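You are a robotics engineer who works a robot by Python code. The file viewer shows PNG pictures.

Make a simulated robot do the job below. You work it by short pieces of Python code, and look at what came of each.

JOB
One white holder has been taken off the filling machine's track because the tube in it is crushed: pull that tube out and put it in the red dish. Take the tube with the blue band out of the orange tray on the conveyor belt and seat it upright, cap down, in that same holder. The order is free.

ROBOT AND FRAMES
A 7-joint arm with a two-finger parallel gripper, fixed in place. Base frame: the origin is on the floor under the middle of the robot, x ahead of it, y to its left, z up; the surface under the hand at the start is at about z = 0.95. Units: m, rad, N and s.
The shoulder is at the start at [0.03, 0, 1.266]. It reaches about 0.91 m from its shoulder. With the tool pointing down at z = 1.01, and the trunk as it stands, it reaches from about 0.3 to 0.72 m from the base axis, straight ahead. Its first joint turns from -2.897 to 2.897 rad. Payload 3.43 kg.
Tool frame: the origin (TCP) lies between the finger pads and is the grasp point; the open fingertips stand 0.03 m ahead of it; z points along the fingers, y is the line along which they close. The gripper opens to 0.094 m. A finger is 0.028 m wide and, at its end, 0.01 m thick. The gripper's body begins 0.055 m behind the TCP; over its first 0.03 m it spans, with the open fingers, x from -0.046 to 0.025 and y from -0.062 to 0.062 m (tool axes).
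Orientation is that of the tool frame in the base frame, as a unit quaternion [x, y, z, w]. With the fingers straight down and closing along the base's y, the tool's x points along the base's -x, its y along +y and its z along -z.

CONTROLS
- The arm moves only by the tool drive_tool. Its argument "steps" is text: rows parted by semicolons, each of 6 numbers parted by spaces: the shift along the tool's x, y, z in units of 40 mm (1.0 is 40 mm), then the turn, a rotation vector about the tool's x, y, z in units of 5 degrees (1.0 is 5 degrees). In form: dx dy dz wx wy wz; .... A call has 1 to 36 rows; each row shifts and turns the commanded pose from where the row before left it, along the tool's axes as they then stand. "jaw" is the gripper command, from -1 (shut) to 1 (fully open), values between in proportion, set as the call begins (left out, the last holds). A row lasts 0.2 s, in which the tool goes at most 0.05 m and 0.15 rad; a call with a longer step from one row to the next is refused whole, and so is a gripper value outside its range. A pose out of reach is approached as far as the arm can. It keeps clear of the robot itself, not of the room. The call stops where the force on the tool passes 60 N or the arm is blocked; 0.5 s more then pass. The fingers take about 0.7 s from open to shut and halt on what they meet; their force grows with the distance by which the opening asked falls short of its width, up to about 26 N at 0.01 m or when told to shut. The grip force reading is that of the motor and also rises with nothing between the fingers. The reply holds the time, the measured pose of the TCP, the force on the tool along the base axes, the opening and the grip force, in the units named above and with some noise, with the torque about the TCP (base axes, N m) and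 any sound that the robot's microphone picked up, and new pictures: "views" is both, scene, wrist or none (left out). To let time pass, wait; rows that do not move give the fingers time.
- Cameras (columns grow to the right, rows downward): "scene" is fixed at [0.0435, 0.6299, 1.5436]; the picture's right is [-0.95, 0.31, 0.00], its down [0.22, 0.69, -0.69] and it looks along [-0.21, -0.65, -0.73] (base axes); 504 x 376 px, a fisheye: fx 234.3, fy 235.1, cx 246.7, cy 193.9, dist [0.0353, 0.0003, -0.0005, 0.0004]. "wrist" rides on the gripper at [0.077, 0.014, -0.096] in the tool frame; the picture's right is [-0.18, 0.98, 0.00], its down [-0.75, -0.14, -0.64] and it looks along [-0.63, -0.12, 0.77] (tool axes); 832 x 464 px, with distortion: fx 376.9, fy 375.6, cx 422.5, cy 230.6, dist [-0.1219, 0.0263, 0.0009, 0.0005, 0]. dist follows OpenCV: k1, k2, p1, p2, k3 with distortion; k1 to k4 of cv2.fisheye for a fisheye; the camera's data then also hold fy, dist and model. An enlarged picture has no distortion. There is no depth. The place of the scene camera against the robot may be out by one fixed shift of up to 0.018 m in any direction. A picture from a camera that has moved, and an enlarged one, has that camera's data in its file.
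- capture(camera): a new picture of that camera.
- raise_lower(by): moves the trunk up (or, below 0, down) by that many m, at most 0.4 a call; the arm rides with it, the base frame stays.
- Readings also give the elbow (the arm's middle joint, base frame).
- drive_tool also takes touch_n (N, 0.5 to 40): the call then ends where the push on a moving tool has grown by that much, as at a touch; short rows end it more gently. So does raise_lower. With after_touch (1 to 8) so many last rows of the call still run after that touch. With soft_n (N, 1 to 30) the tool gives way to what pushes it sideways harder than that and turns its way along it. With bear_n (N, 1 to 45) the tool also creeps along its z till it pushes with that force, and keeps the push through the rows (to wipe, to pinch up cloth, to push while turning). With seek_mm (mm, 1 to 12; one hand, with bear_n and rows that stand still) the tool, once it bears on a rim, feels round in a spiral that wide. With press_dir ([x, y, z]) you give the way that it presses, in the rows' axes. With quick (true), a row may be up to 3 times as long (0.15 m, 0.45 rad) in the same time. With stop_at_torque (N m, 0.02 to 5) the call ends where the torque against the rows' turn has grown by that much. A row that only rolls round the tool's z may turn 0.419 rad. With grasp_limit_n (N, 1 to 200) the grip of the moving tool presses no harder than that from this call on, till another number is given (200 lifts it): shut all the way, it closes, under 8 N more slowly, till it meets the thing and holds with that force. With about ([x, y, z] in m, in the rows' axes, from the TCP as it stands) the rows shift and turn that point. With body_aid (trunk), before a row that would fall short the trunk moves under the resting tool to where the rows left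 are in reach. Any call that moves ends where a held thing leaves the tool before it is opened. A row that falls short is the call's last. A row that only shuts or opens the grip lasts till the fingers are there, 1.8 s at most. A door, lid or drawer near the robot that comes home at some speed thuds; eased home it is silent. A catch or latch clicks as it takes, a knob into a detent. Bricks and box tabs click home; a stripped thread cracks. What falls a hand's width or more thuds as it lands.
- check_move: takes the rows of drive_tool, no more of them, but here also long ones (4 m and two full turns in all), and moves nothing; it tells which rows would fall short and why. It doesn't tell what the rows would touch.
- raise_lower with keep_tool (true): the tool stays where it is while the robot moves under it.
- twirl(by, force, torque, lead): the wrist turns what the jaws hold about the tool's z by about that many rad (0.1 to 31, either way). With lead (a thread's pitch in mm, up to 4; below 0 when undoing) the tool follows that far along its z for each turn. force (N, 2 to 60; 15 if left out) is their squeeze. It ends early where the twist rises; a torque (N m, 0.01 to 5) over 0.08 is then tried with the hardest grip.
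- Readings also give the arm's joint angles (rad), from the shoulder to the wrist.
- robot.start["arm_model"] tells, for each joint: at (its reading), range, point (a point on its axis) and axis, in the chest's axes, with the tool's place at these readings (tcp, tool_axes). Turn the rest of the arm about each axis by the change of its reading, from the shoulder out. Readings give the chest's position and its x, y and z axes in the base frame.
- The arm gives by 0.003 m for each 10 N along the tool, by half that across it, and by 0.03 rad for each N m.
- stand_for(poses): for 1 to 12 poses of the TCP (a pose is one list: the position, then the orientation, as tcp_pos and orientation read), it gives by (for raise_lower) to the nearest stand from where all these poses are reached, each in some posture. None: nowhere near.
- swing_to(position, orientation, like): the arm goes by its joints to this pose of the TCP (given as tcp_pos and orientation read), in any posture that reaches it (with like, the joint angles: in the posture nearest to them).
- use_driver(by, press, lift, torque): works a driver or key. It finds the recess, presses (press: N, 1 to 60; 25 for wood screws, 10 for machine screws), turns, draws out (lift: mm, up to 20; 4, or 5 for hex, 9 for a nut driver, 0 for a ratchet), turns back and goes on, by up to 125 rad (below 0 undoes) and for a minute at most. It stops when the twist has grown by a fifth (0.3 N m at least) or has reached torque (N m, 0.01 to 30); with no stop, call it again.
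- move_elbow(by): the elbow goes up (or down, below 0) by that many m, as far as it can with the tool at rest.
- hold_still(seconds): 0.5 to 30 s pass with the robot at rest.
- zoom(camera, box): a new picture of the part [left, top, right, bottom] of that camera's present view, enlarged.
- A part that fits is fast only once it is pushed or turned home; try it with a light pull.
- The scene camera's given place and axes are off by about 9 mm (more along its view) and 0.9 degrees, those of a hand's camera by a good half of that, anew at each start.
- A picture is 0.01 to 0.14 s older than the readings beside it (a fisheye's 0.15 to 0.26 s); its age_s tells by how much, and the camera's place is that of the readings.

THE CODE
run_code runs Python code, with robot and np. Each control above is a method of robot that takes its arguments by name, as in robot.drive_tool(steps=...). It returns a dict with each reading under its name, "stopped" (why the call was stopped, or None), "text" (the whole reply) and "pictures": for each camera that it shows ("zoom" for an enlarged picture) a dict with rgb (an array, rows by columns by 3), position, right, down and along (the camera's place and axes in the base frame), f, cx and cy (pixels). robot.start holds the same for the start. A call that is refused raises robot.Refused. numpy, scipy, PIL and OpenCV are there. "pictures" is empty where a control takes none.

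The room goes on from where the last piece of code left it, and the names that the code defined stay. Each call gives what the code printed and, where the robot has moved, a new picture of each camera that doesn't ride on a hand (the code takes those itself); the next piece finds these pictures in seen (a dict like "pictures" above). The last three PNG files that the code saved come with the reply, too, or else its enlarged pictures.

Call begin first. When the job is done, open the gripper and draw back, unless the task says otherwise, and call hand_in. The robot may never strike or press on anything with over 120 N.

Request:
begin()

```text
The code runs in /workdir/runs/start0.
t: 0.0
tcp_pos: [0.5342, -0.0344, 1.2343]
orientation: [0.0, 1.0, 0.0, 0.0]
contact_force: [0.1, -0.6, 0.9]
moment: [0.0, 0.0, 0.0]
width: 0.0939
grip_force: 0.1
joint angles: [0.065, 0.463, -0.005, 1.63, 0.003, 1.049, -0.072]
elbow: [0.2241, -0.0113, 1.5759]
trunk travel left (down, up): [-0.275, 0.315]
chest position: [0.0007, 0.0001, 1.2657]
chest axes: [[1.0, 0.0, -0.0002], [0.0, 1.0, 0.0], [0.0002, 0.0, 1.0]]
at 0 s; pictures: scene
```

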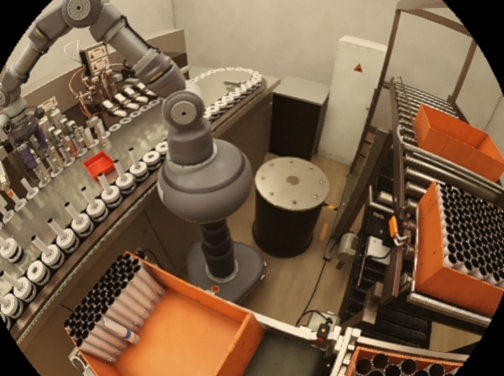

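```python
from PIL import Image
import json
print(robot.start.keys())
print(robot.start['arm_model'])
r=robot.capture(camera='wrist')
print(r['text'])
p=r['pictures']['wrist']
print({k:v for k,v in p.items() if k!='rgb'})
Image.fromarray(p['rgb']).save('w.png')
r=robot.zoom(camera='scene',box=[0,100,180,280])
p=r['pictures']['zoom'];print({k:v for k,v in p.items() if k!='rgb'}, p['rgb'].shape)
Image.fromarray(p['rgb']).save('z1.png')
r=robot.zoom(camera='scene',box=[50,236,270,376])
p=r['pictures']['zoom'];print({k:v for k,v in p.items() if k!='rgb'})
Image.fromarray(p['rgb']).save('z2.png')
```

```text
dict_keys(['stopped', 'text', 't', 'tcp_pos', 'orientation', 'contact_force', 'moment', 'width', 'grip_force', 'joint angles', 'elbow', 'trunk travel left (down, up)', 'chest position', 'chest axes', 'pictures', 'arm_model'])
{'at': [0.06545, 0.46216, -0.00471, 1.63014, 0.00279, 1.04929, -0.07121], 'range': [[-2.86234, 2.86234], [-1.46608, 2.05949], [-2.56563, 2.56563], [0.03491, 2.56563], [-2.86234, 2.86234], [-2.00713, 2.00713], [-3.00197, 3.00197]], 'point': [[0.0297, 0.0, -0.1654], [0.0297, 0.0, 0.0002], [0.0783, -0.0032, 0.098], [0.2251, -0.013, 0.3094], [0.3367, -0.0208, 0.2884], [0.5344, -0.0348, 0.1746], [0.5344, -0.0348, 0.1046]], 'axis': [[0.0002, 0.0, -1.0], [0.0654, 0.9979, 0.0], [0.4447, -0.0291, 0.8952], [0.0696, 0.9976, -0.0021], [0.865, -0.0614, -0.4979], [0.071, 0.9975, 0.0004], [0.0004, 0.0003, -1.0]], 'slides': [False, False, False, False, False, False, False], 'tcp': [0.5345, -0.0348, -0.0304], 'tool_axes': [[-1.0, -0.0001, -0.0004], [-0.0001, 1.0, 0.0003], [0.0004, 0.0003, -1.0]]}
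taken
{'position': array([ 0.4589, -0.0197,  1.3311]), 'right': array([1.867e-01, 9.824e-01, 8.000e-04]), 'down': array([ 0.7532, -0.1436,  0.642 ]), 'along': array([ 0.6308, -0.1193, -0.7668]), 'f': 376.9, 'cx': 422.5, 'cy': 230.6, 'fy': 375.6, 'dist': array([-0.1219,  0.0263,  0.0009,  0.0005,  0.    ]), 'model': 'radial', 'age_s': 0.126}
{'position': array([0.0435, 0.6299, 1.5436]), 'right': array([-0.9515,  0.3078,  0.    ]), 'down': array([ 0.2242,  0.693 , -0.6852]), 'along': array([-0.2109, -0.652 , -0.7283]), 'f': 344.6, 'cx': 604.3, 'cy': 262.8, 'age_s': 0.197} (504, 504, 3)
{'position': array([0.0435, 0.6299, 1.5436]), 'right': array([-0.9515,  0.3078,  0.    ]), 'down': array([ 0.2242,  0.693 , -0.6852]), 'along': array([-0.2109, -0.652 , -0.7283]), 'f': 325.1, 'cx': 464.1, 'cy': 8.2, 'age_s': 0.197}
at 0 s; pictures: w.png, z1.png, z2.png
```

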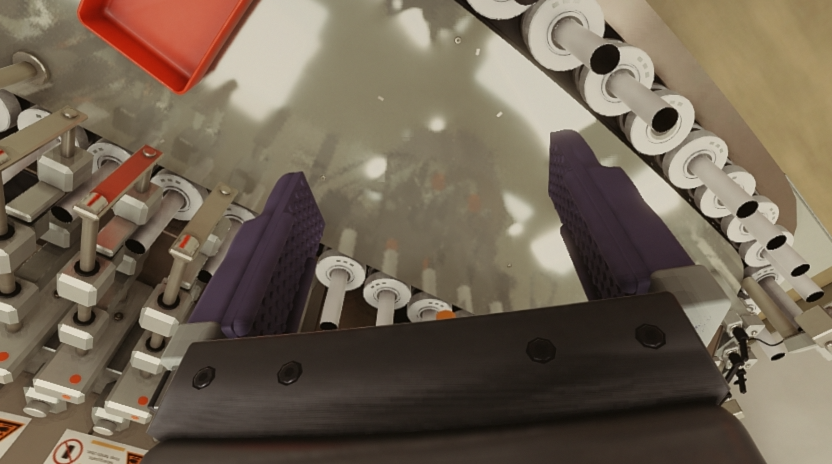

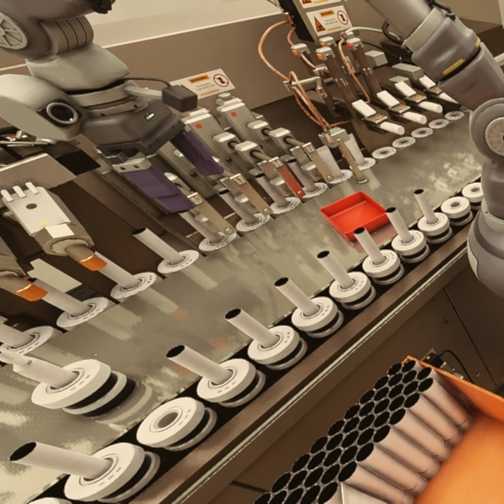

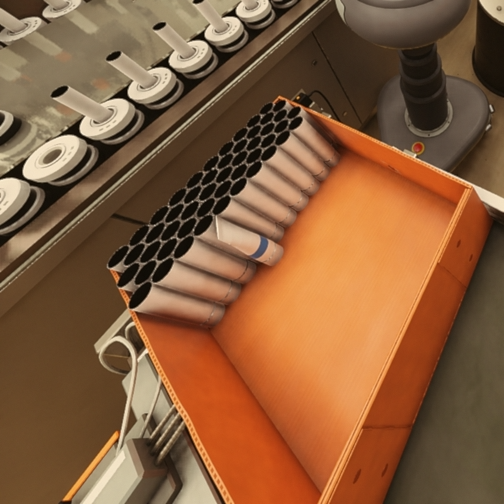

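```python
def zz(cam,box,name,scale=2):
    r=robot.zoom(camera=cam,box=box)
    p=r['pictures']['zoom']
    im=Image.fromarray(p['rgb'])
    if scale!=1: im=im.resize((int(im.width*scale),int(im.height*scale)),Image.LANCZOS)
    im.save(name)
    print(name,{k:v for k,v in p.items() if k!='rgb'}, p['rgb'].shape)
    return p
pa=zz('scene',[0,205,70,275],'z1.png')
pb=zz('scene',[85,295,165,375],'z2.png')
r=robot.capture(camera='scene'); ps=r['pictures']['scene']
Image.fromarray(ps['rgb']).resize((1512,1128),Image.LANCZOS).save('s.png')
```

```text
z1.png {'position': array([0.0435, 0.6299, 1.5436]), 'right': array([-0.9515,  0.3078,  0.    ]), 'down': array([ 0.2242,  0.693 , -0.6852]), 'along': array([-0.2109, -0.652 , -0.7283]), 'f': 628.4, 'cx': 1077.9, 'cy': 57.3, 'age_s': 0.197} (504, 504, 3)
z2.png {'position': array([0.0435, 0.6299, 1.5436]), 'right': array([-0.9515,  0.3078,  0.    ]), 'down': array([ 0.2242,  0.693 , -0.6852]), 'along': array([-0.2109, -0.652 , -0.7283]), 'f': 737.9, 'cx': 776.0, 'cy': -349.9, 'age_s': 0.197} (504, 504, 3)
at 0 s; pictures: z1.png, z2.png, s.png
```

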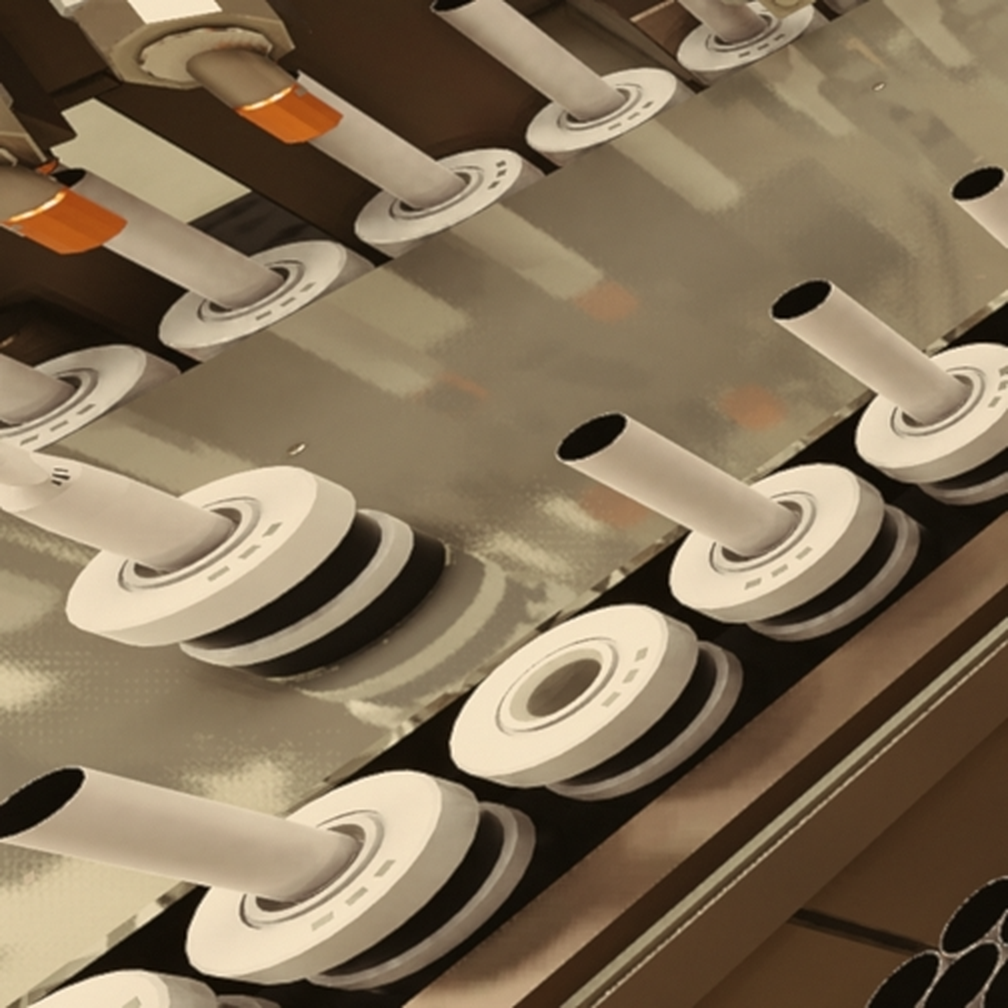

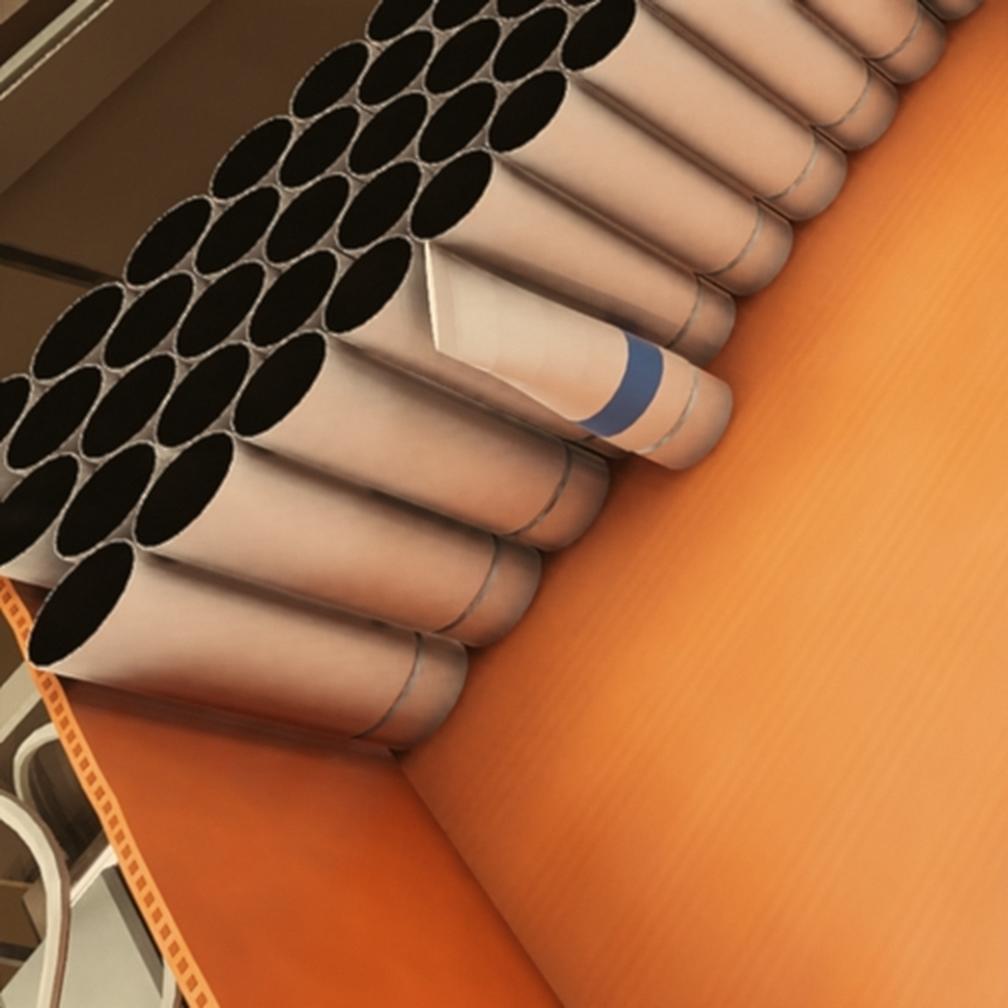

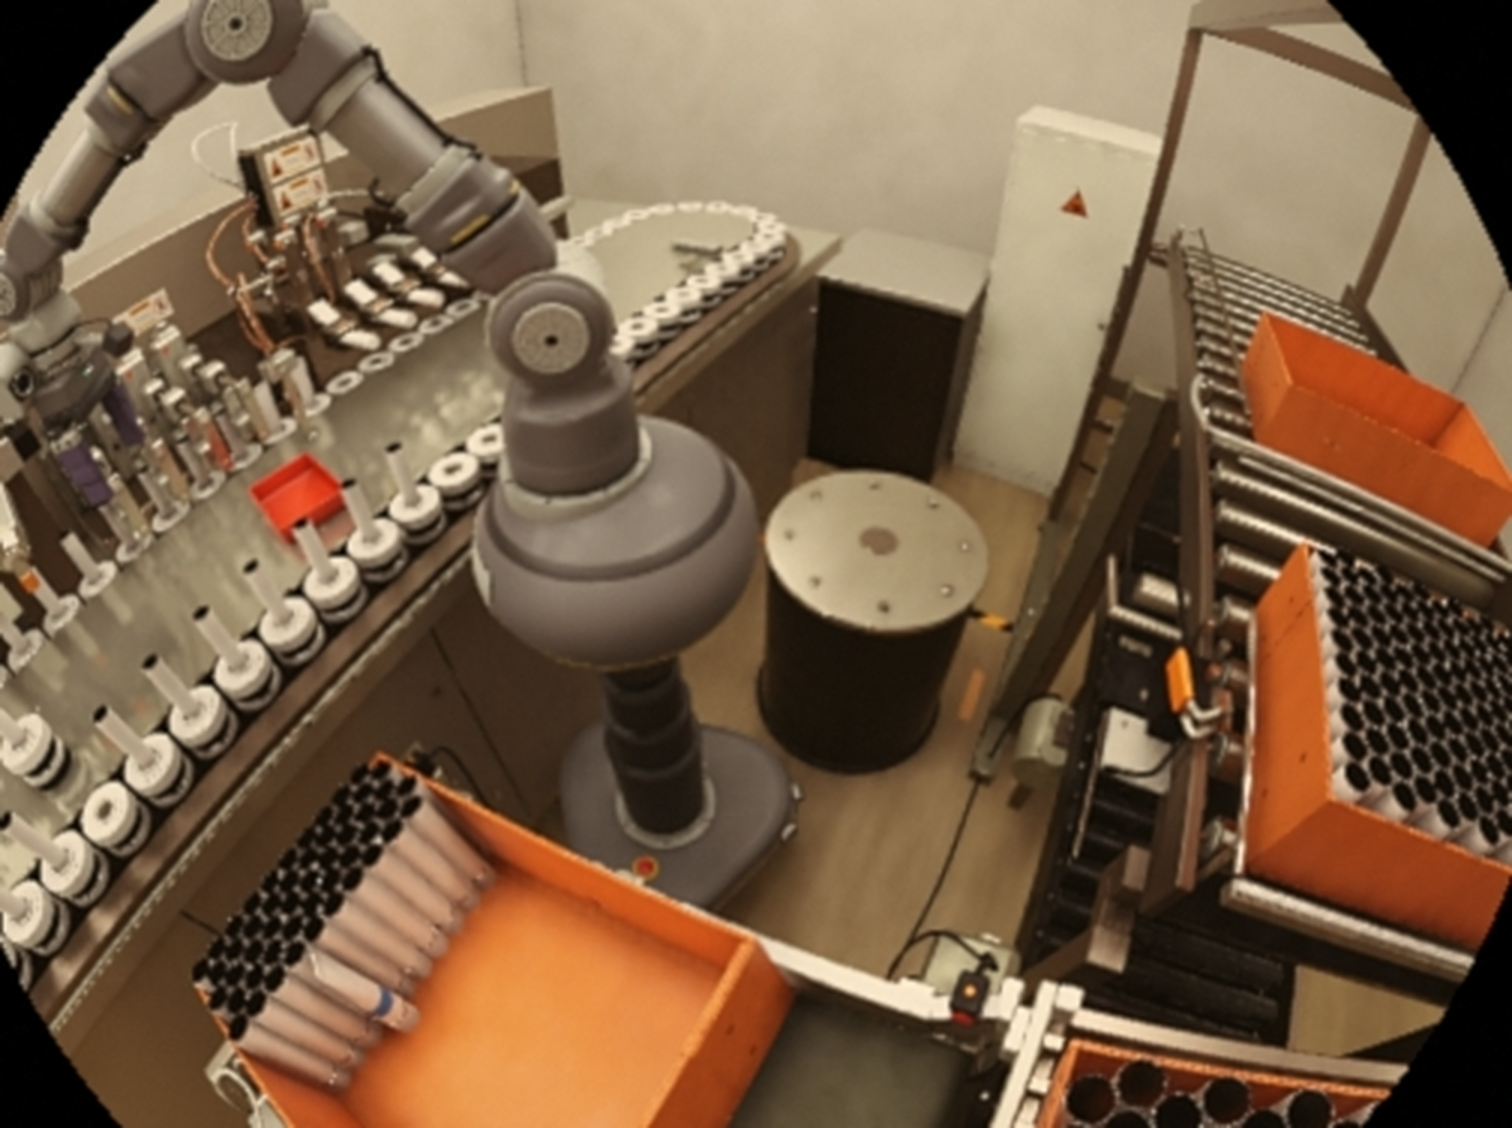

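```python
import cv2
from scipy.spatial.transform import Rotation as Rot
np.set_printoptions(precision=4,suppress=True)
def ray(p,u,v):
    f=p['f']; fy=p.get('fy',f)
    if 'dist' in p and p.get('model')=='radial':
        K=np.array([[f,0,p['cx']],[0,fy,p['cy']],[0,0,1]])
        x,y=cv2.undistortPointsIter(np.array([[[u,v]]],float),K,np.array(p['dist'],float),None,None,(3,100,1e-9))[0,0]
    elif 'dist' in p:
        K=np.array([[f,0,p['cx']],[0,fy,p['cy']],[0,0,1]])
        x,y=cv2.fisheye.undistortPoints(np.array([[[u,v]]],float),K,np.array(p['dist'],float)[:4])[0,0]
    else:
        x=(u-p['cx'])/f; y=(v-p['cy'])/fy
    d=x*np.array(p['right'])+y*np.array(p['down'])+np.array(p['along'])
    return np.array(p['position']),d/np.linalg.norm(d)
def onz(p,u,v,z):
    o,d=ray(p,u,v); return o+d*(z-o[2])/d[2]
def proj(p,X):
    X=np.atleast_2d(X)-np.array(p['position'])
    c=np.stack([X@p['right'],X@p['down'],X@p['along']],1)
    f=p['f']; fy=p.get('fy',f)
    K=np.array([[f,0,p['cx']],[0,fy,p['cy']],[0,0,1]])
    if 'dist' in p and p.get('model')=='radial':
        return cv2.projectPoints(c,np.zeros(3),np.zeros(3),K,np.array(p['dist'],float))[0][:,0]
    elif 'dist' in p:
        return cv2.fisheye.projectPoints(c[None],np.zeros(3),np.zeros(3),K,np.array(p['dist'],float)[:4])[0][0]
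    return np.stack([c[:,0]/c[:,2]*f+p['cx'],c[:,1]/c[:,2]*fy+p['cy']],1)
def tri(obs):
    A=np.zeros((3,3));b=np.zeros(3);rs=[]
    for p,u,v in obs:
        o,d=ray(p,u,v);M=np.eye(3)-np.outer(d,d);A+=M;b+=M@o;rs.append((o,M))
    X=np.linalg.solve(A,b)
    return X,[round(float(np.linalg.norm(M@(X-o))),4) for o,M in rs]
print('holder base',onz(pa,335/2,590/2,0.95))
for z in (0.98,0.99,1.0,1.01): print('holder top',z,onz(pa,195/2,545/2,z))
print('dish',onz(ps,100,168,0.95), onz(ps,83,162,0.98),onz(ps,102,151,0.98),onz(ps,114,163,0.98),onz(ps,94,179,0.98))
for z in (0.8,0.85,0.9,0.95,1.0): print('blue',z,onz(pb,695/2,420/2,z),onz(pb,433/2,297/2,z+0.12))
print(ps.keys(), ps['model'])
```

```text
holder base [0.7963 0.1275 0.95  ]
holder top 0.98 [0.8338 0.1061 0.98  ]
holder top 0.99 [0.8198 0.1154 0.99  ]
holder top 1.0 [0.8058 0.1247 1.    ]
holder top 1.01 [0.7918 0.134  1.01  ]
dish [ 0.4501 -0.2561  0.95  ] [ 0.535  -0.2975  0.98  ] [ 0.4427 -0.3467  0.98  ] [ 0.3635 -0.2206  0.98  ] [ 0.447  -0.1453  0.98  ]
blue 0.8 [0.3484 0.4483 0.8   ] [0.3901 0.4114 0.92  ]
blue 0.85 [0.3279 0.4605 0.85  ] [0.3623 0.4289 0.97  ]
blue 0.9 [0.3074 0.4727 0.9   ] [0.3345 0.4465 1.02  ]
blue 0.95 [0.2869 0.4849 0.95  ] [0.3067 0.464  1.07  ]
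blue 1.0 [0.2664 0.4971 1.    ] [0.2789 0.4815 1.12  ]
dict_keys(['position', 'right', 'down', 'along', 'f', 'cx', 'cy', 'fy', 'dist', 'model', 'age_s', 'rgb']) fisheye
at 0 s; pictures: none, as the robot has not moved
```

```python
r=robot.capture(camera='wrist'); pw0=r['pictures']['wrist']
print(proj(pw0,[[0.796,0.1275,0.95],[0.796,0.1275,1.08],[0.535,-0.2975,0.98],[0.447,-0.1453,0.98]]))
for uv in [(183,93),(78,12),(565,35),(603,58),(340,270),(388,292),(430,310),(175,195),(700,160),(760,215),(770,280)]:
    print(uv,onz(pw0,*uv,0.98))
for uv in [(152,770),(200,717),(245,668),(290,622),(332,583),(375,540),(115,815),(95,580),(60,610),(135,545),(170,515)]:
    print(uv,onz(ps,uv[0]/3,uv[1]/3,0.98))
Image.fromarray(pw0['rgb'][::-1,::-1]).resize((1664,928),Image.LANCZOS).save('w.png')
pc=zz('scene',[0,110,130,240],'z1.png')
```

```text
[[579.4752 221.6804]
 [617.0173 297.5884]
 [164.1341 103.318 ]
 [265.5783 -38.1119]]
(183, 93) [ 0.5303 -0.2718  0.98  ]
(78, 12) [ 0.4387 -0.3288  0.98  ]
(565, 35) [0.5503 0.0904 0.98  ]
(603, 58) [0.5758 0.126  0.98  ]
(340, 270) [ 0.7949 -0.196   0.98  ]
(388, 292) [ 0.8502 -0.1435  0.98  ]
(430, 310) [ 0.9014 -0.0922  0.98  ]
(175, 195) [ 0.6383 -0.352   0.98  ]
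(700, 160) [0.7041 0.2492 0.98  ]
(760, 215) [0.8028 0.3582 0.98  ]
(770, 280) [0.9445 0.4313 0.98  ]
(152, 770) [0.5744 0.195  0.98  ]
(200, 717) [0.5162 0.1364 0.98  ]
(245, 668) [0.4626 0.0794 0.98  ]
(290, 622) [0.4083 0.0233 0.98  ]
(332, 583) [ 0.3561 -0.0263  0.98  ]
(375, 540) [ 0.3016 -0.0875  0.98  ]
(115, 815) [0.6196 0.2441 0.98  ]
(95, 580) [ 0.7959 -0.1745  0.98  ]
(60, 610) [ 0.8523 -0.1291  0.98  ]
(135, 545) [ 0.7347 -0.2315  0.98  ]
(170, 515) [ 0.6819 -0.2835  0.98  ]
z1.png {'position': array([0.0435, 0.6299, 1.5436]), 'right': array([-0.9515,  0.3078,  0.    ]), 'down': array([ 0.2242,  0.693 , -0.6852]), 'along': array([-0.2109, -0.652 , -0.7283]), 'f': 425.6, 'cx': 733.3, 'cy': 311.0, 'age_s': 0.197} (504, 504, 3)
at 0 s; pictures: w.png, z1.png
```

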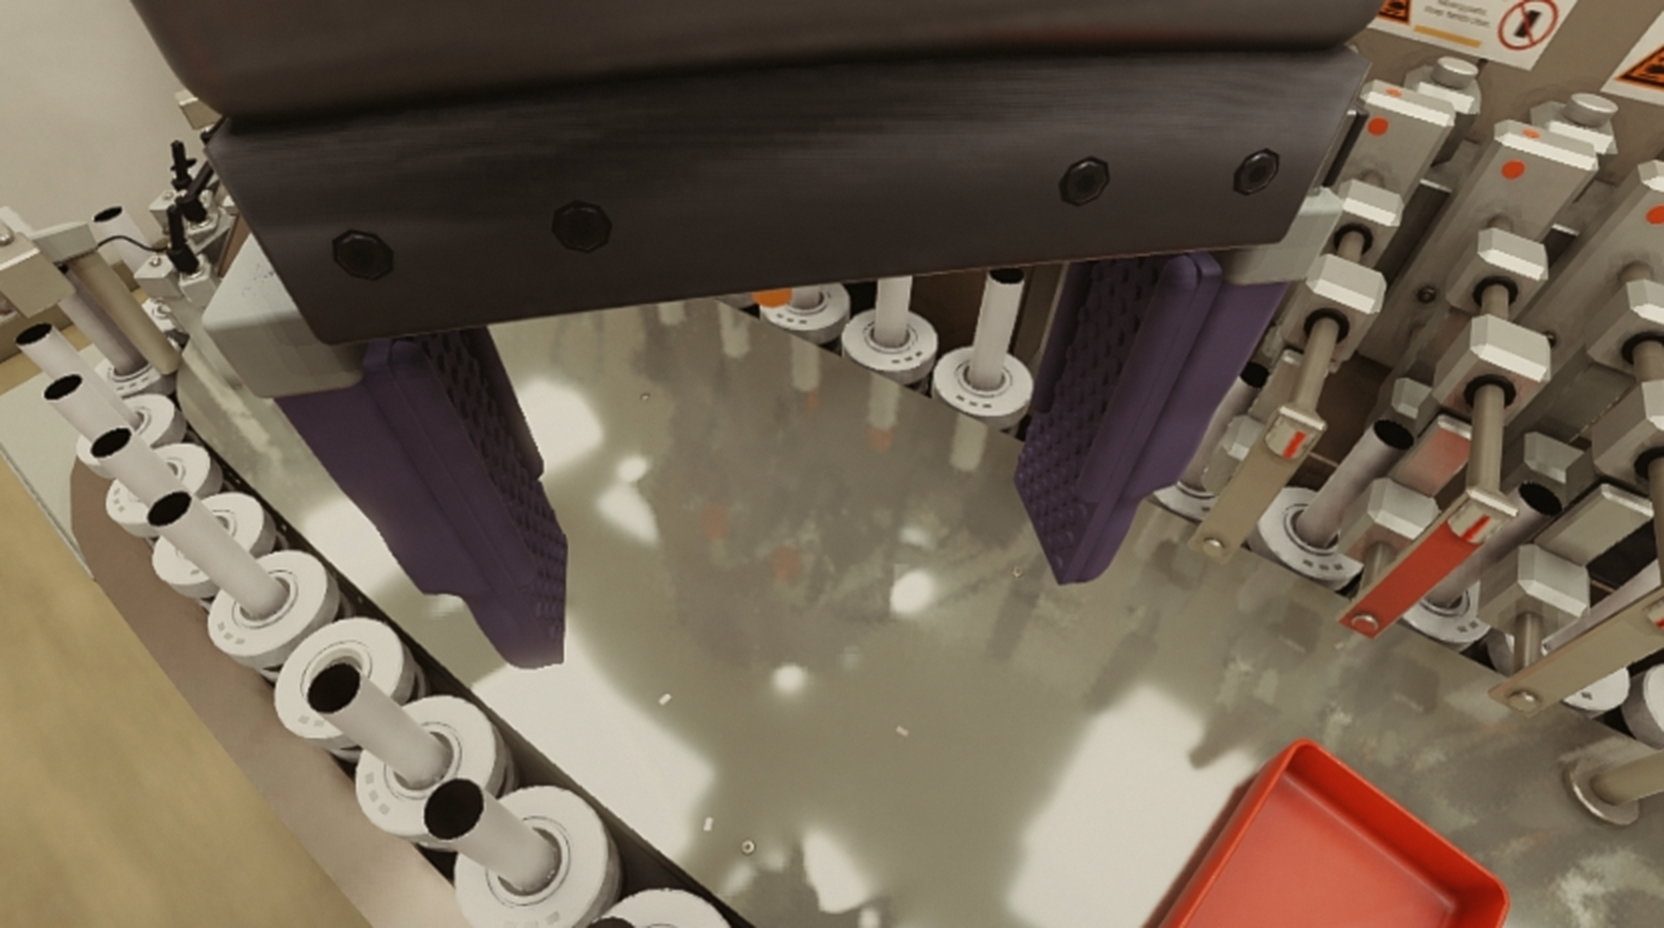

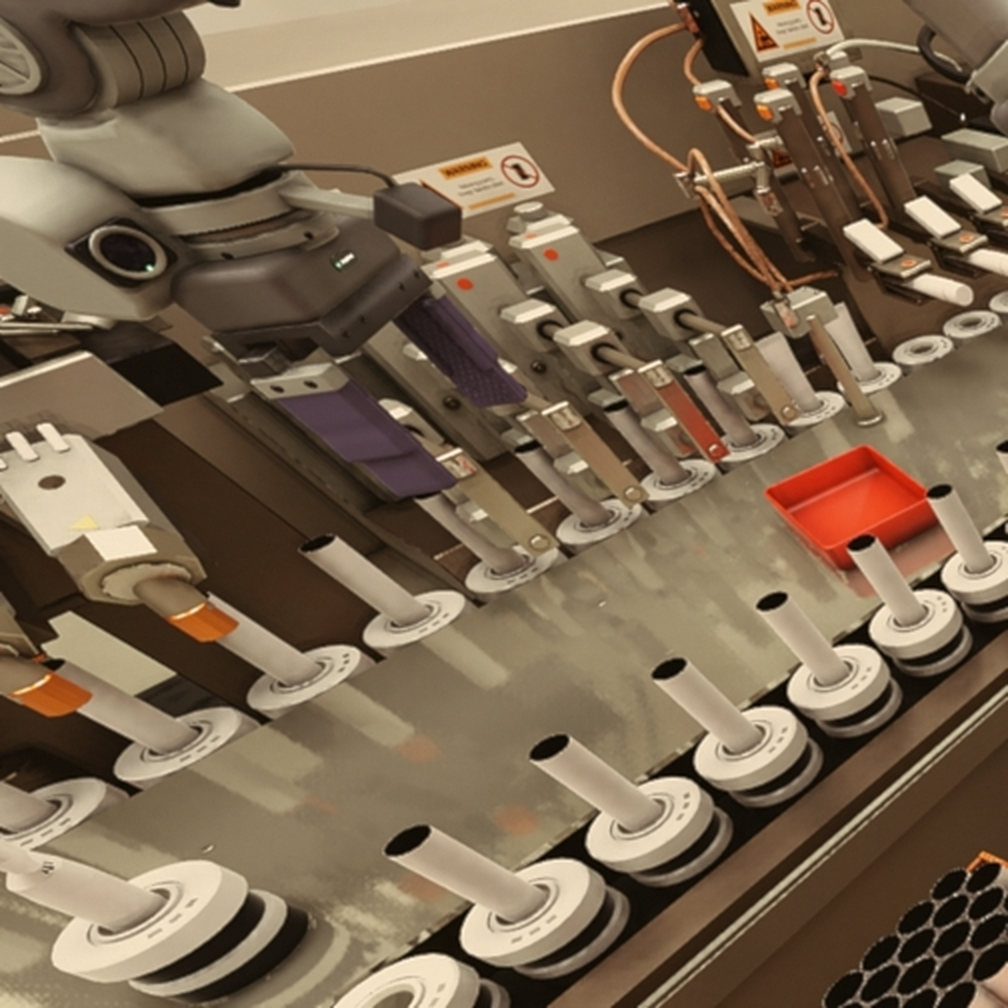

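```python
print('empty holder',tri([(pa,565/2,688/2),(pw0,831-345/2,463-680/2)]))
print('tube top next',tri([(pa,592/2,437/2),(pw0,831-333/2,463-688/2)]))
print('tube top next2',tri([(pa,802/2,300/2),(pw0,831-455/2,463-808/2)]))
print('dish corner',tri([(pc,768/2,492/2),(pw0,831-1303/2,463-742/2)]))
print('dish corner2',tri([(pc,865/2,447/2),(pw0,831-1505/2,463-897/2)]))
print('far tube',tri([(pc,318/2,543/2),(pw0,831-1005/2,463-276/2)]))
S={'last':robot.start}
def cur():
    r=S['last']; return np.array(r['tcp_pos'],float),Rot.from_quat(r['orientation'])
def rows_between(p0,R0,p1,R1,vmax=0.03,wmax=0.10,nmin=1):
    rv=(R0.inv()*R1).as_rotvec()
    n=int(max(nmin,np.ceil(np.linalg.norm(p1-p0)/vmax),np.ceil(np.linalg.norm(rv)/wmax)))
    rows=[];R=R0
    for i in range(n):
        d=R.inv().apply((p1-p0)/n)
        rows.append(list(d/0.04)+list(rv/n/np.radians(5)))
        R=R*Rot.from_rotvec(rv/n)
    return rows
def fmt(rows): return '; '.join(' '.join('%.5f'%x for x in r) for r in rows)
def show(r):
    R=Rot.from_quat(r['orientation']).as_matrix()
    print('t',r['t'],'pos',np.array(r['tcp_pos']),'z',R[:,2],'y',R[:,1],'F',r['contact_force'],'M',r['moment'],'w',r['width'],'g',r['grip_force'],'stop',r['stopped'])
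    print('   q',r['joint angles'],'elbow',r['elbow'],'chest z',r['chest position'][2])
    for l in r['text'].split('\n'):
        if not any(l.startswith(k) for k in ['t:','tcp_pos','orientation','contact_force','moment','width','grip_force','joint angles','elbow','trunk travel','chest ']): print('   >',l)
def go(p1,R1=None,vmax=0.03,wmax=0.10,nmin=1,**kw):
    p0,R0=cur()
    if R1 is None: R1=R0
    rows=rows_between(p0,R0,np.array(p1,float),R1,vmax,wmax,nmin)
    for i in range(0,len(rows),36):
        r=robot.drive_tool(steps=fmt(rows[i:i+36]),**kw); S['last']=r
        if r['stopped']: break
    show(r); return r
def chk(p1,R1=None):
    p0,R0=cur()
    if R1 is None: R1=R0
    rows=rows_between(p0,R0,np.array(p1,float),R1,0.05,0.15)
    if len(rows)>36: rows=rows_between(p0,R0,np.array(p1,float),R1,10,10,36)
    r=robot.check_move(steps=fmt(rows)); print(r['text']); return r
def ori(yaw,tilt,roll=0):
    # tool z tilted from straight down toward heading yaw (deg); y stays level; roll about tool z
    return Rot.from_euler('z',yaw,degrees=True)*Rot.from_euler('y',-tilt,degrees=True)*Rot.from_quat([0,1,0,0])*Rot.from_euler('z',roll,degrees=True)
print(ori(10,30).as_matrix())
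def wcap(name='w.png',scale=2,flip=True):
    p=robot.capture(camera='wrist')['pictures']['wrist']
    im=Image.fromarray(p['rgb'])
    im.resize((im.width*scale,im.height*scale),Image.LANCZOS).save(name)
    return p
chk([0.66,0.08,1.23],ori(10,15))
```

```text
empty holder (array([0.6715, 0.2129, 0.945 ]), [0.0016, 0.0016])
tube top next (array([0.6124, 0.1567, 1.0446]), [0.0001, 0.0001])
tube top next2 (array([0.5544, 0.0993, 1.0443]), [0.0008, 0.0008])
dish corner (array([ 0.5257, -0.274 ,  0.984 ]), [0.0028, 0.0028])
dish corner2 (array([ 0.439 , -0.3279,  0.9853]), [0.0027, 0.0027])
far tube (array([ 0.8219, -0.2084,  1.0504]), [0.0013, 0.0013])
[[-0.8529 -0.1736  0.4924]
 [-0.1504  0.9848  0.0868]
 [-0.5     0.     -0.866 ]]
every row is in reach
at 0 s; pictures: scene
```

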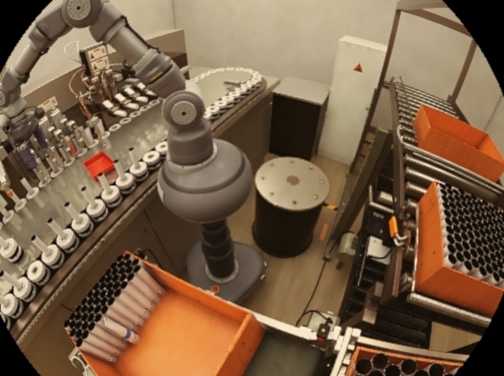

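```python
go([0.66,0.09,1.23],ori(10,15))
pw1=wcap('w.png')
```

```text
t 1.8 pos [0.6613 0.0914 1.2312] z [ 0.2548  0.0441 -0.966 ] y [-0.1727  0.985  -0.0006] F [-0.6, -0.2, 0.4] M [-0.02, -0.04, 0.01] w 0.0939 g 0.0 stop None
   q [-0.106, 0.688, 0.056, 1.278, -0.035, 0.915, -0.012] elbow [0.2894, 0.0308, 1.5257] chest z 1.2657
   > joints allow a turn about the tool's z of: [3.491, -3.491]
at 2 s; pictures: scene, w.png
```

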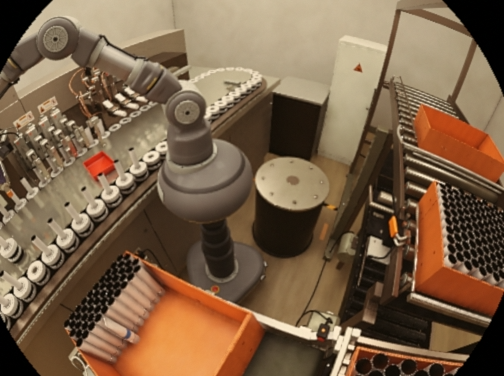

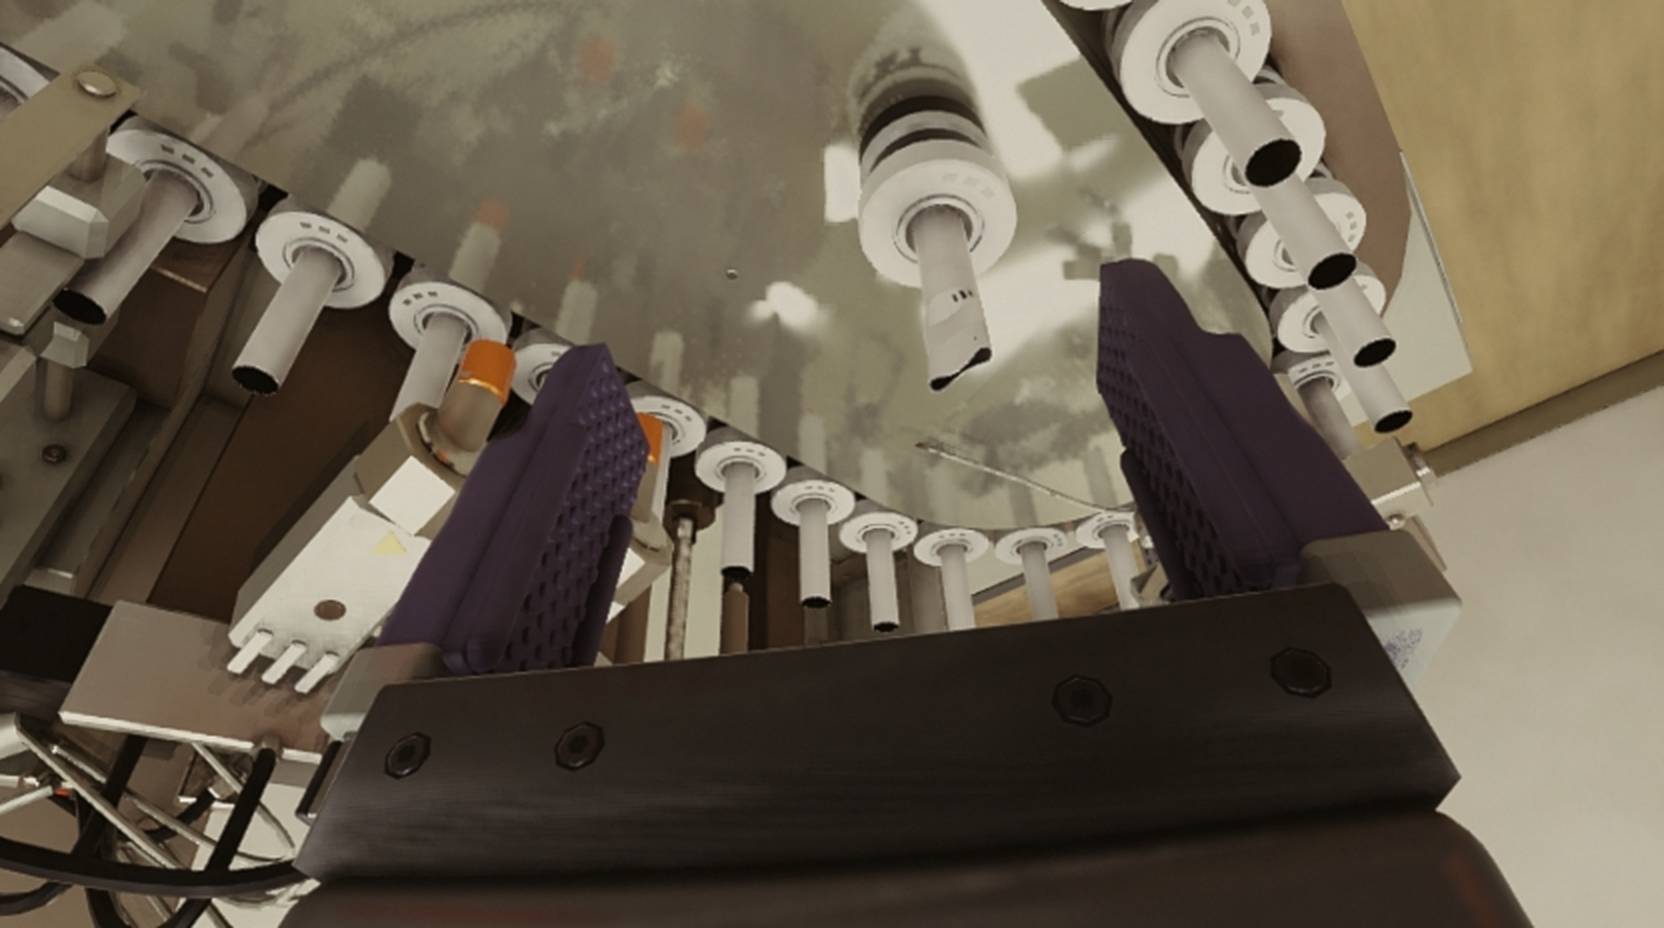

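```python
def zw(box,name,scale=2):
    r=robot.zoom(camera='wrist',box=box)
    p=r['pictures']['zoom']
    im=Image.fromarray(p['rgb'])
    im=im.resize((int(im.width*scale),int(im.height*scale)),Image.LANCZOS)
    im.save(name); print(name,p['rgb'].shape,p['f'],p['cx'],p['cy'],p['position'])
    return p
def zat(X,half,name,scale=2):
    p=robot.capture(camera='wrist')['pictures']['wrist']
    u,v=proj(p,X)[0]
    b=[int(u-half),int(v-half),int(u+half),int(v+half)]
    dx=max(0,-b[0])-max(0,b[2]-832); dy=max(0,-b[1])-max(0,b[3]-464)
    b=[b[0]+dx,b[1]+dy,b[2]+dx,b[3]+dy]
    return zw(b,name,scale)
h1=zw([385,35,555,205],'z1.png')
go([0.66,0.19,1.22],ori(-10,15))
pw2=wcap('w.png')
h2=zat([0.80,0.13,1.03],85,'z2.png')
```

```text
z1.png (461, 832, 3) 961.0 288.0 526.5 [0.5612 0.0875 1.3029]
t 3.2 pos [0.6592 0.1875 1.2193] z [ 0.2514 -0.0396 -0.9671] y [0.1703 0.9854 0.004 ] F [0.4, 0.1, -0.6] M [-0.01, 0.01, 0.01] w 0.0939 g 0.1 stop None
   q [-0.377, 0.771, -0.089, 1.155, -0.068, 0.984, 0.522] elbow [0.295, 0.1004, 1.5026] chest z 1.2657
   > joints allow a turn about the tool's z of: [2.967, -4.014]
z2.png (461, 832, 3) 986.6 466.5 427.8 [0.5652 0.2201 1.294 ]
at 3 s; pictures: scene, z1.png, w.png, z2.png
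```

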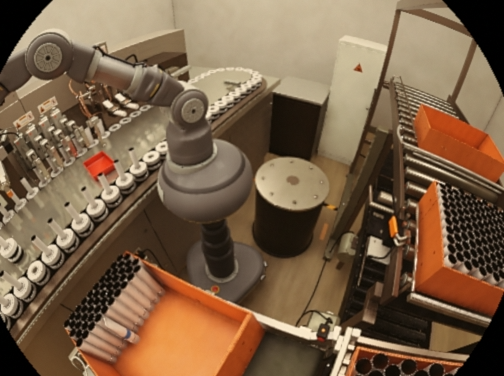

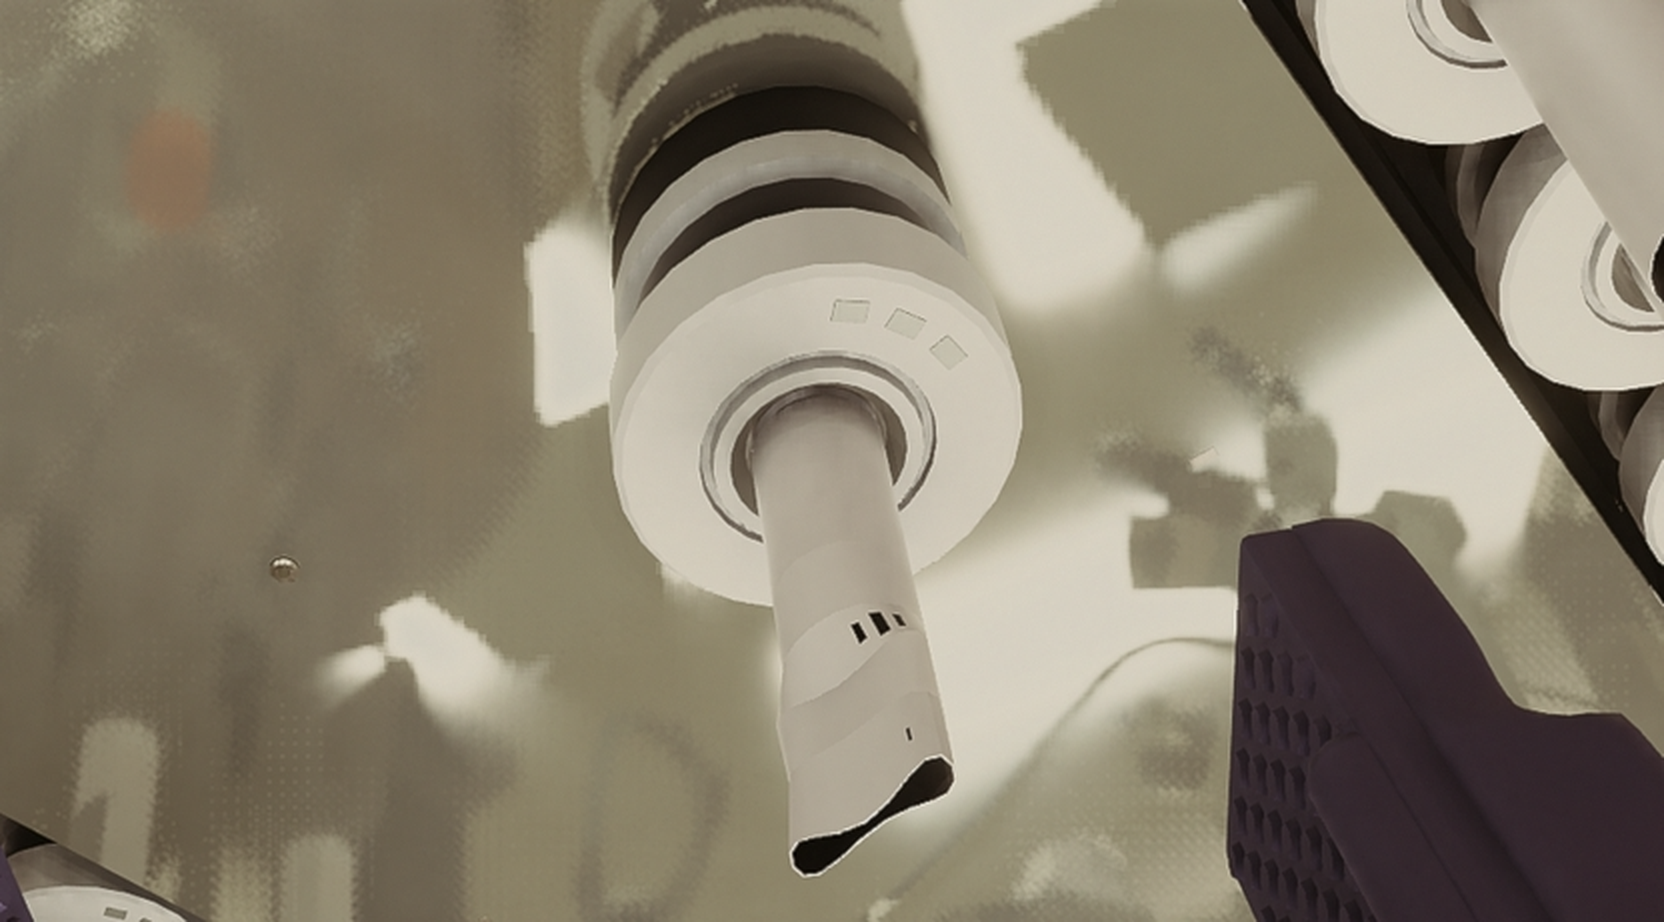

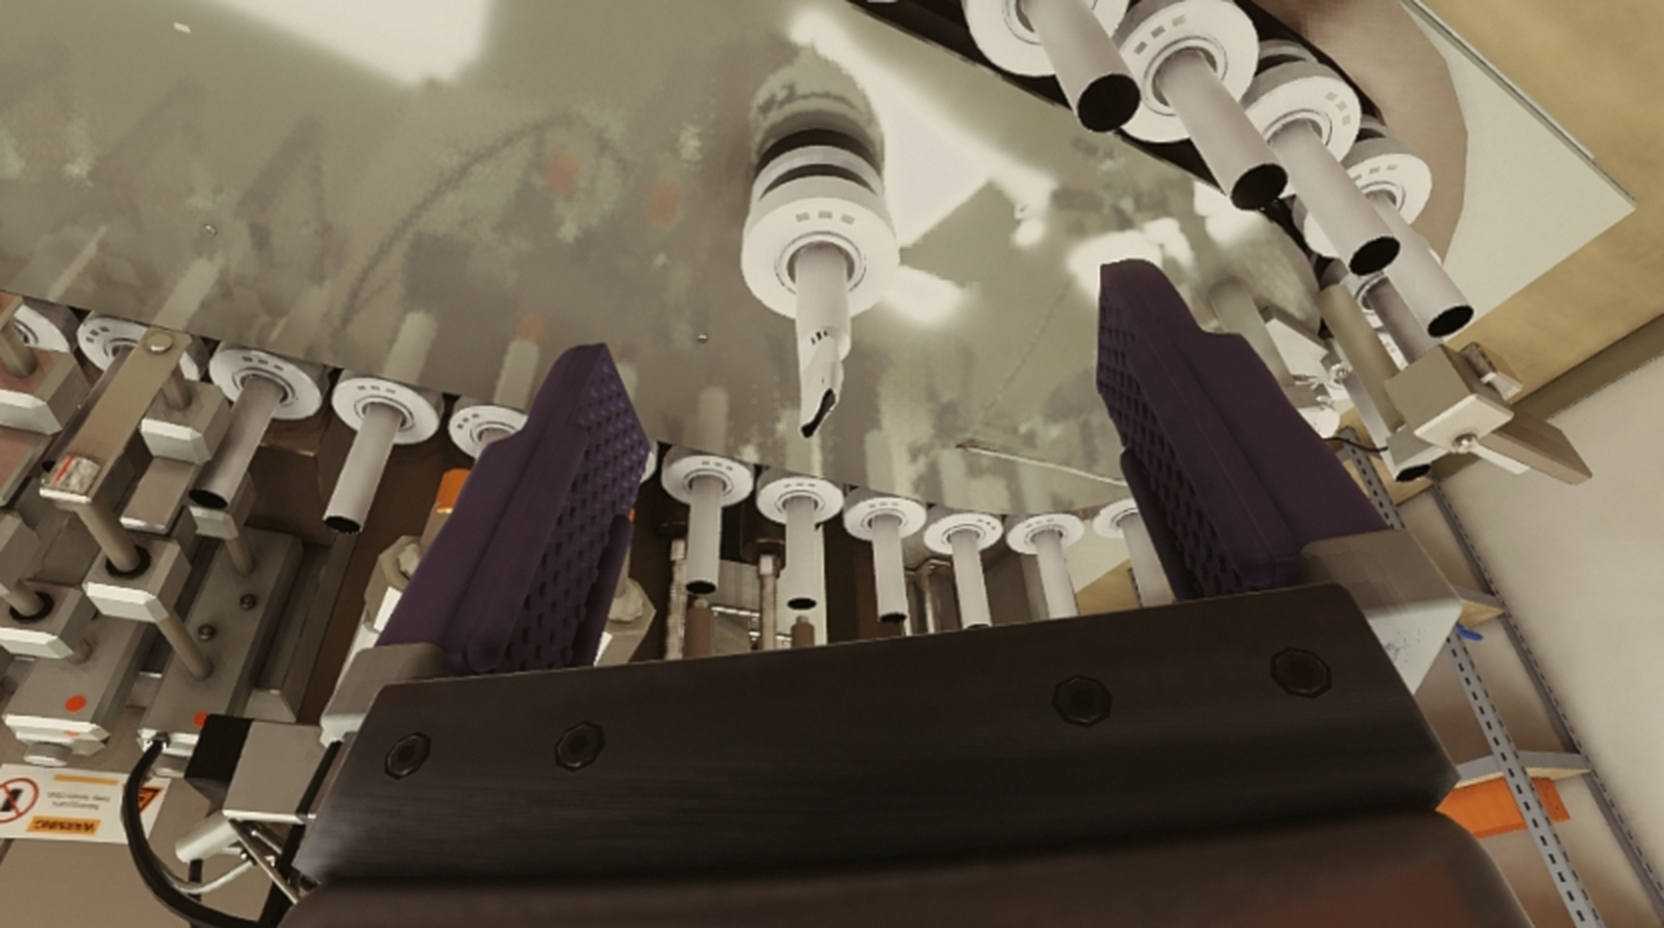

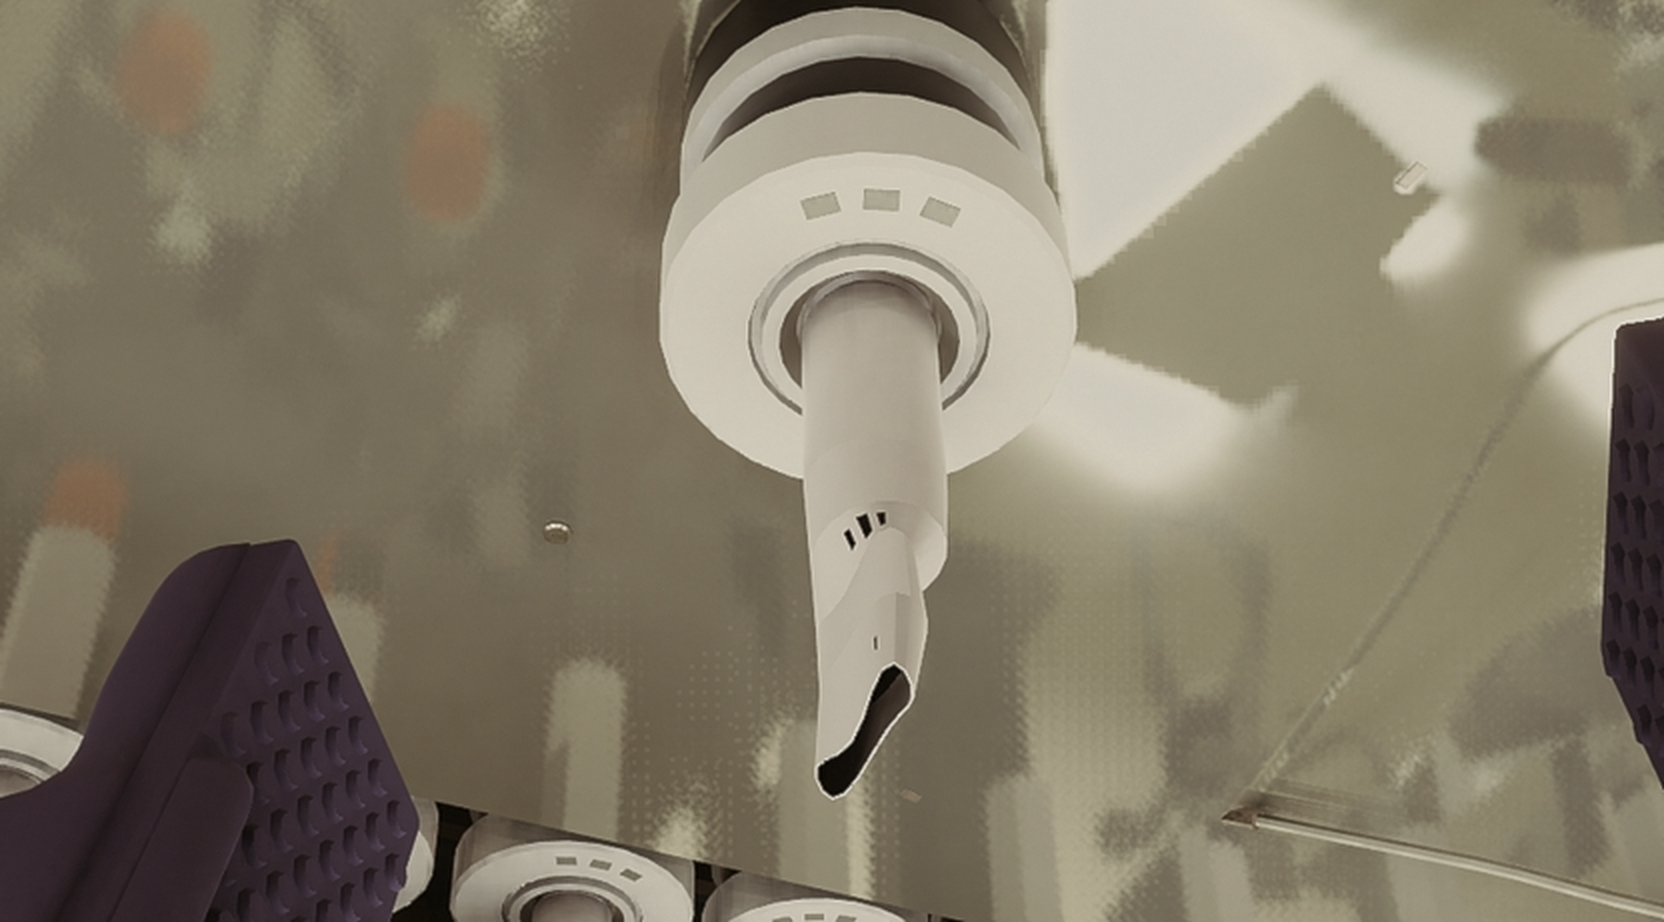

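```python
def T2(*o): 
    return tri([(p,(u+0.5)/2-0.5,(v+0.5)/2-0.5) for p,u,v in o])
for a,b in [((850,311),(819,205)),((905,324),(881,199)),((949,352),(940,211)),((880,622),(865,525)),((908,734),(875,642)),((800,868),(828,790)),((945,765),(897,670)),((284,569),(556,532))]:
    print(T2((h1,*a),(h2,*b)))
def onz2(p,u,v,z): return onz(p,(u+0.5)/2-0.5,(v+0.5)/2-0.5,z)
def fitc(P):
    P=np.array(P)[:,:2];A=np.c_[2*P,np.ones(len(P))];s=np.linalg.lstsq(A,(P**2).sum(1),rcond=None)[0]
    r=np.sqrt(s[2]+s[0]**2+s[1]**2); return s[:2],round(r,4),np.round(np.abs(np.linalg.norm(P-s[:2],axis=1)-r).max(),4)
for z in (1.0,1.005,1.01):
    print(z,'h1 ring',fitc([onz2(h1,u,v,z) for u,v in [(700,460),(820,352),(937,430),(905,505),(755,538),(735,385),(900,372)]]))
    print(z,'h2 ring',fitc([onz2(h2,u,v,z) for u,v in [(748,330),(870,242),(990,330),(950,405),(800,414),(790,266),(950,268)]]))
    print(z,'h1 hole',fitc([onz2(h1,u,v,z) for u,v in [(730,465),(820,383),(906,440),(897,478),(755,512),(760,405),(880,398)]]))
    print(z,'h1 outer',fitc([onz2(h1,u,v,z) for u,v in [(622,480),(830,263),(1021,410),(925,568),(770,604),(690,320),(960,300)]]))
```

```text
(array([0.7527, 0.1462, 1.0189]), [0.0002, 0.0002])
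(array([0.7558, 0.1559, 1.0184]), [0.0002, 0.0002])
(array([0.7613, 0.1642, 1.0188]), [0.0002, 0.0002])
(array([0.7703, 0.1455, 1.0753]), [0.0004, 0.0004])
(array([0.7704, 0.1463, 1.0997]), [0.0003, 0.0003])
(array([0.7897, 0.1307, 1.1087]), [0.0003, 0.0003])
(array([0.7683, 0.1502, 1.1082]), [0.0002, 0.0002])
(array([0.8574, 0.0358, 0.955 ]), [0.0001, 0.0001])
1.0 h1 ring (array([0.7957, 0.1471]), np.float64(0.0226), np.float64(0.0005))
1.0 h2 ring (array([0.7971, 0.1381]), np.float64(0.0224), np.float64(0.0004))
1.0 h1 hole (array([0.7965, 0.1473]), np.float64(0.0168), np.float64(0.0003))
1.0 h1 outer (array([0.7947, 0.1474]), np.float64(0.0385), np.float64(0.0006))
1.005 h1 ring (array([0.7918, 0.1461]), np.float64(0.0222), np.float64(0.0005))
1.005 h2 ring (array([0.7932, 0.1395]), np.float64(0.0221), np.float64(0.0004))
1.005 h1 hole (array([0.7927, 0.1463]), np.float64(0.0165), np.float64(0.0003))
1.005 h1 outer (array([0.7908, 0.1464]), np.float64(0.0379), np.float64(0.0006))
1.01 h1 ring (array([0.7879, 0.1451]), np.float64(0.0218), np.float64(0.0005))
1.01 h2 ring (array([0.7892, 0.1409]), np.float64(0.0217), np.float64(0.0004))
1.01 h1 hole (array([0.7888, 0.1453]), np.float64(0.0163), np.float64(0.0003))
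1.01 h1 outer (array([0.787 , 0.1454]), np.float64(0.0372), np.float64(0.0006))
at 3 s; pictures: none, as the robot has not moved
```

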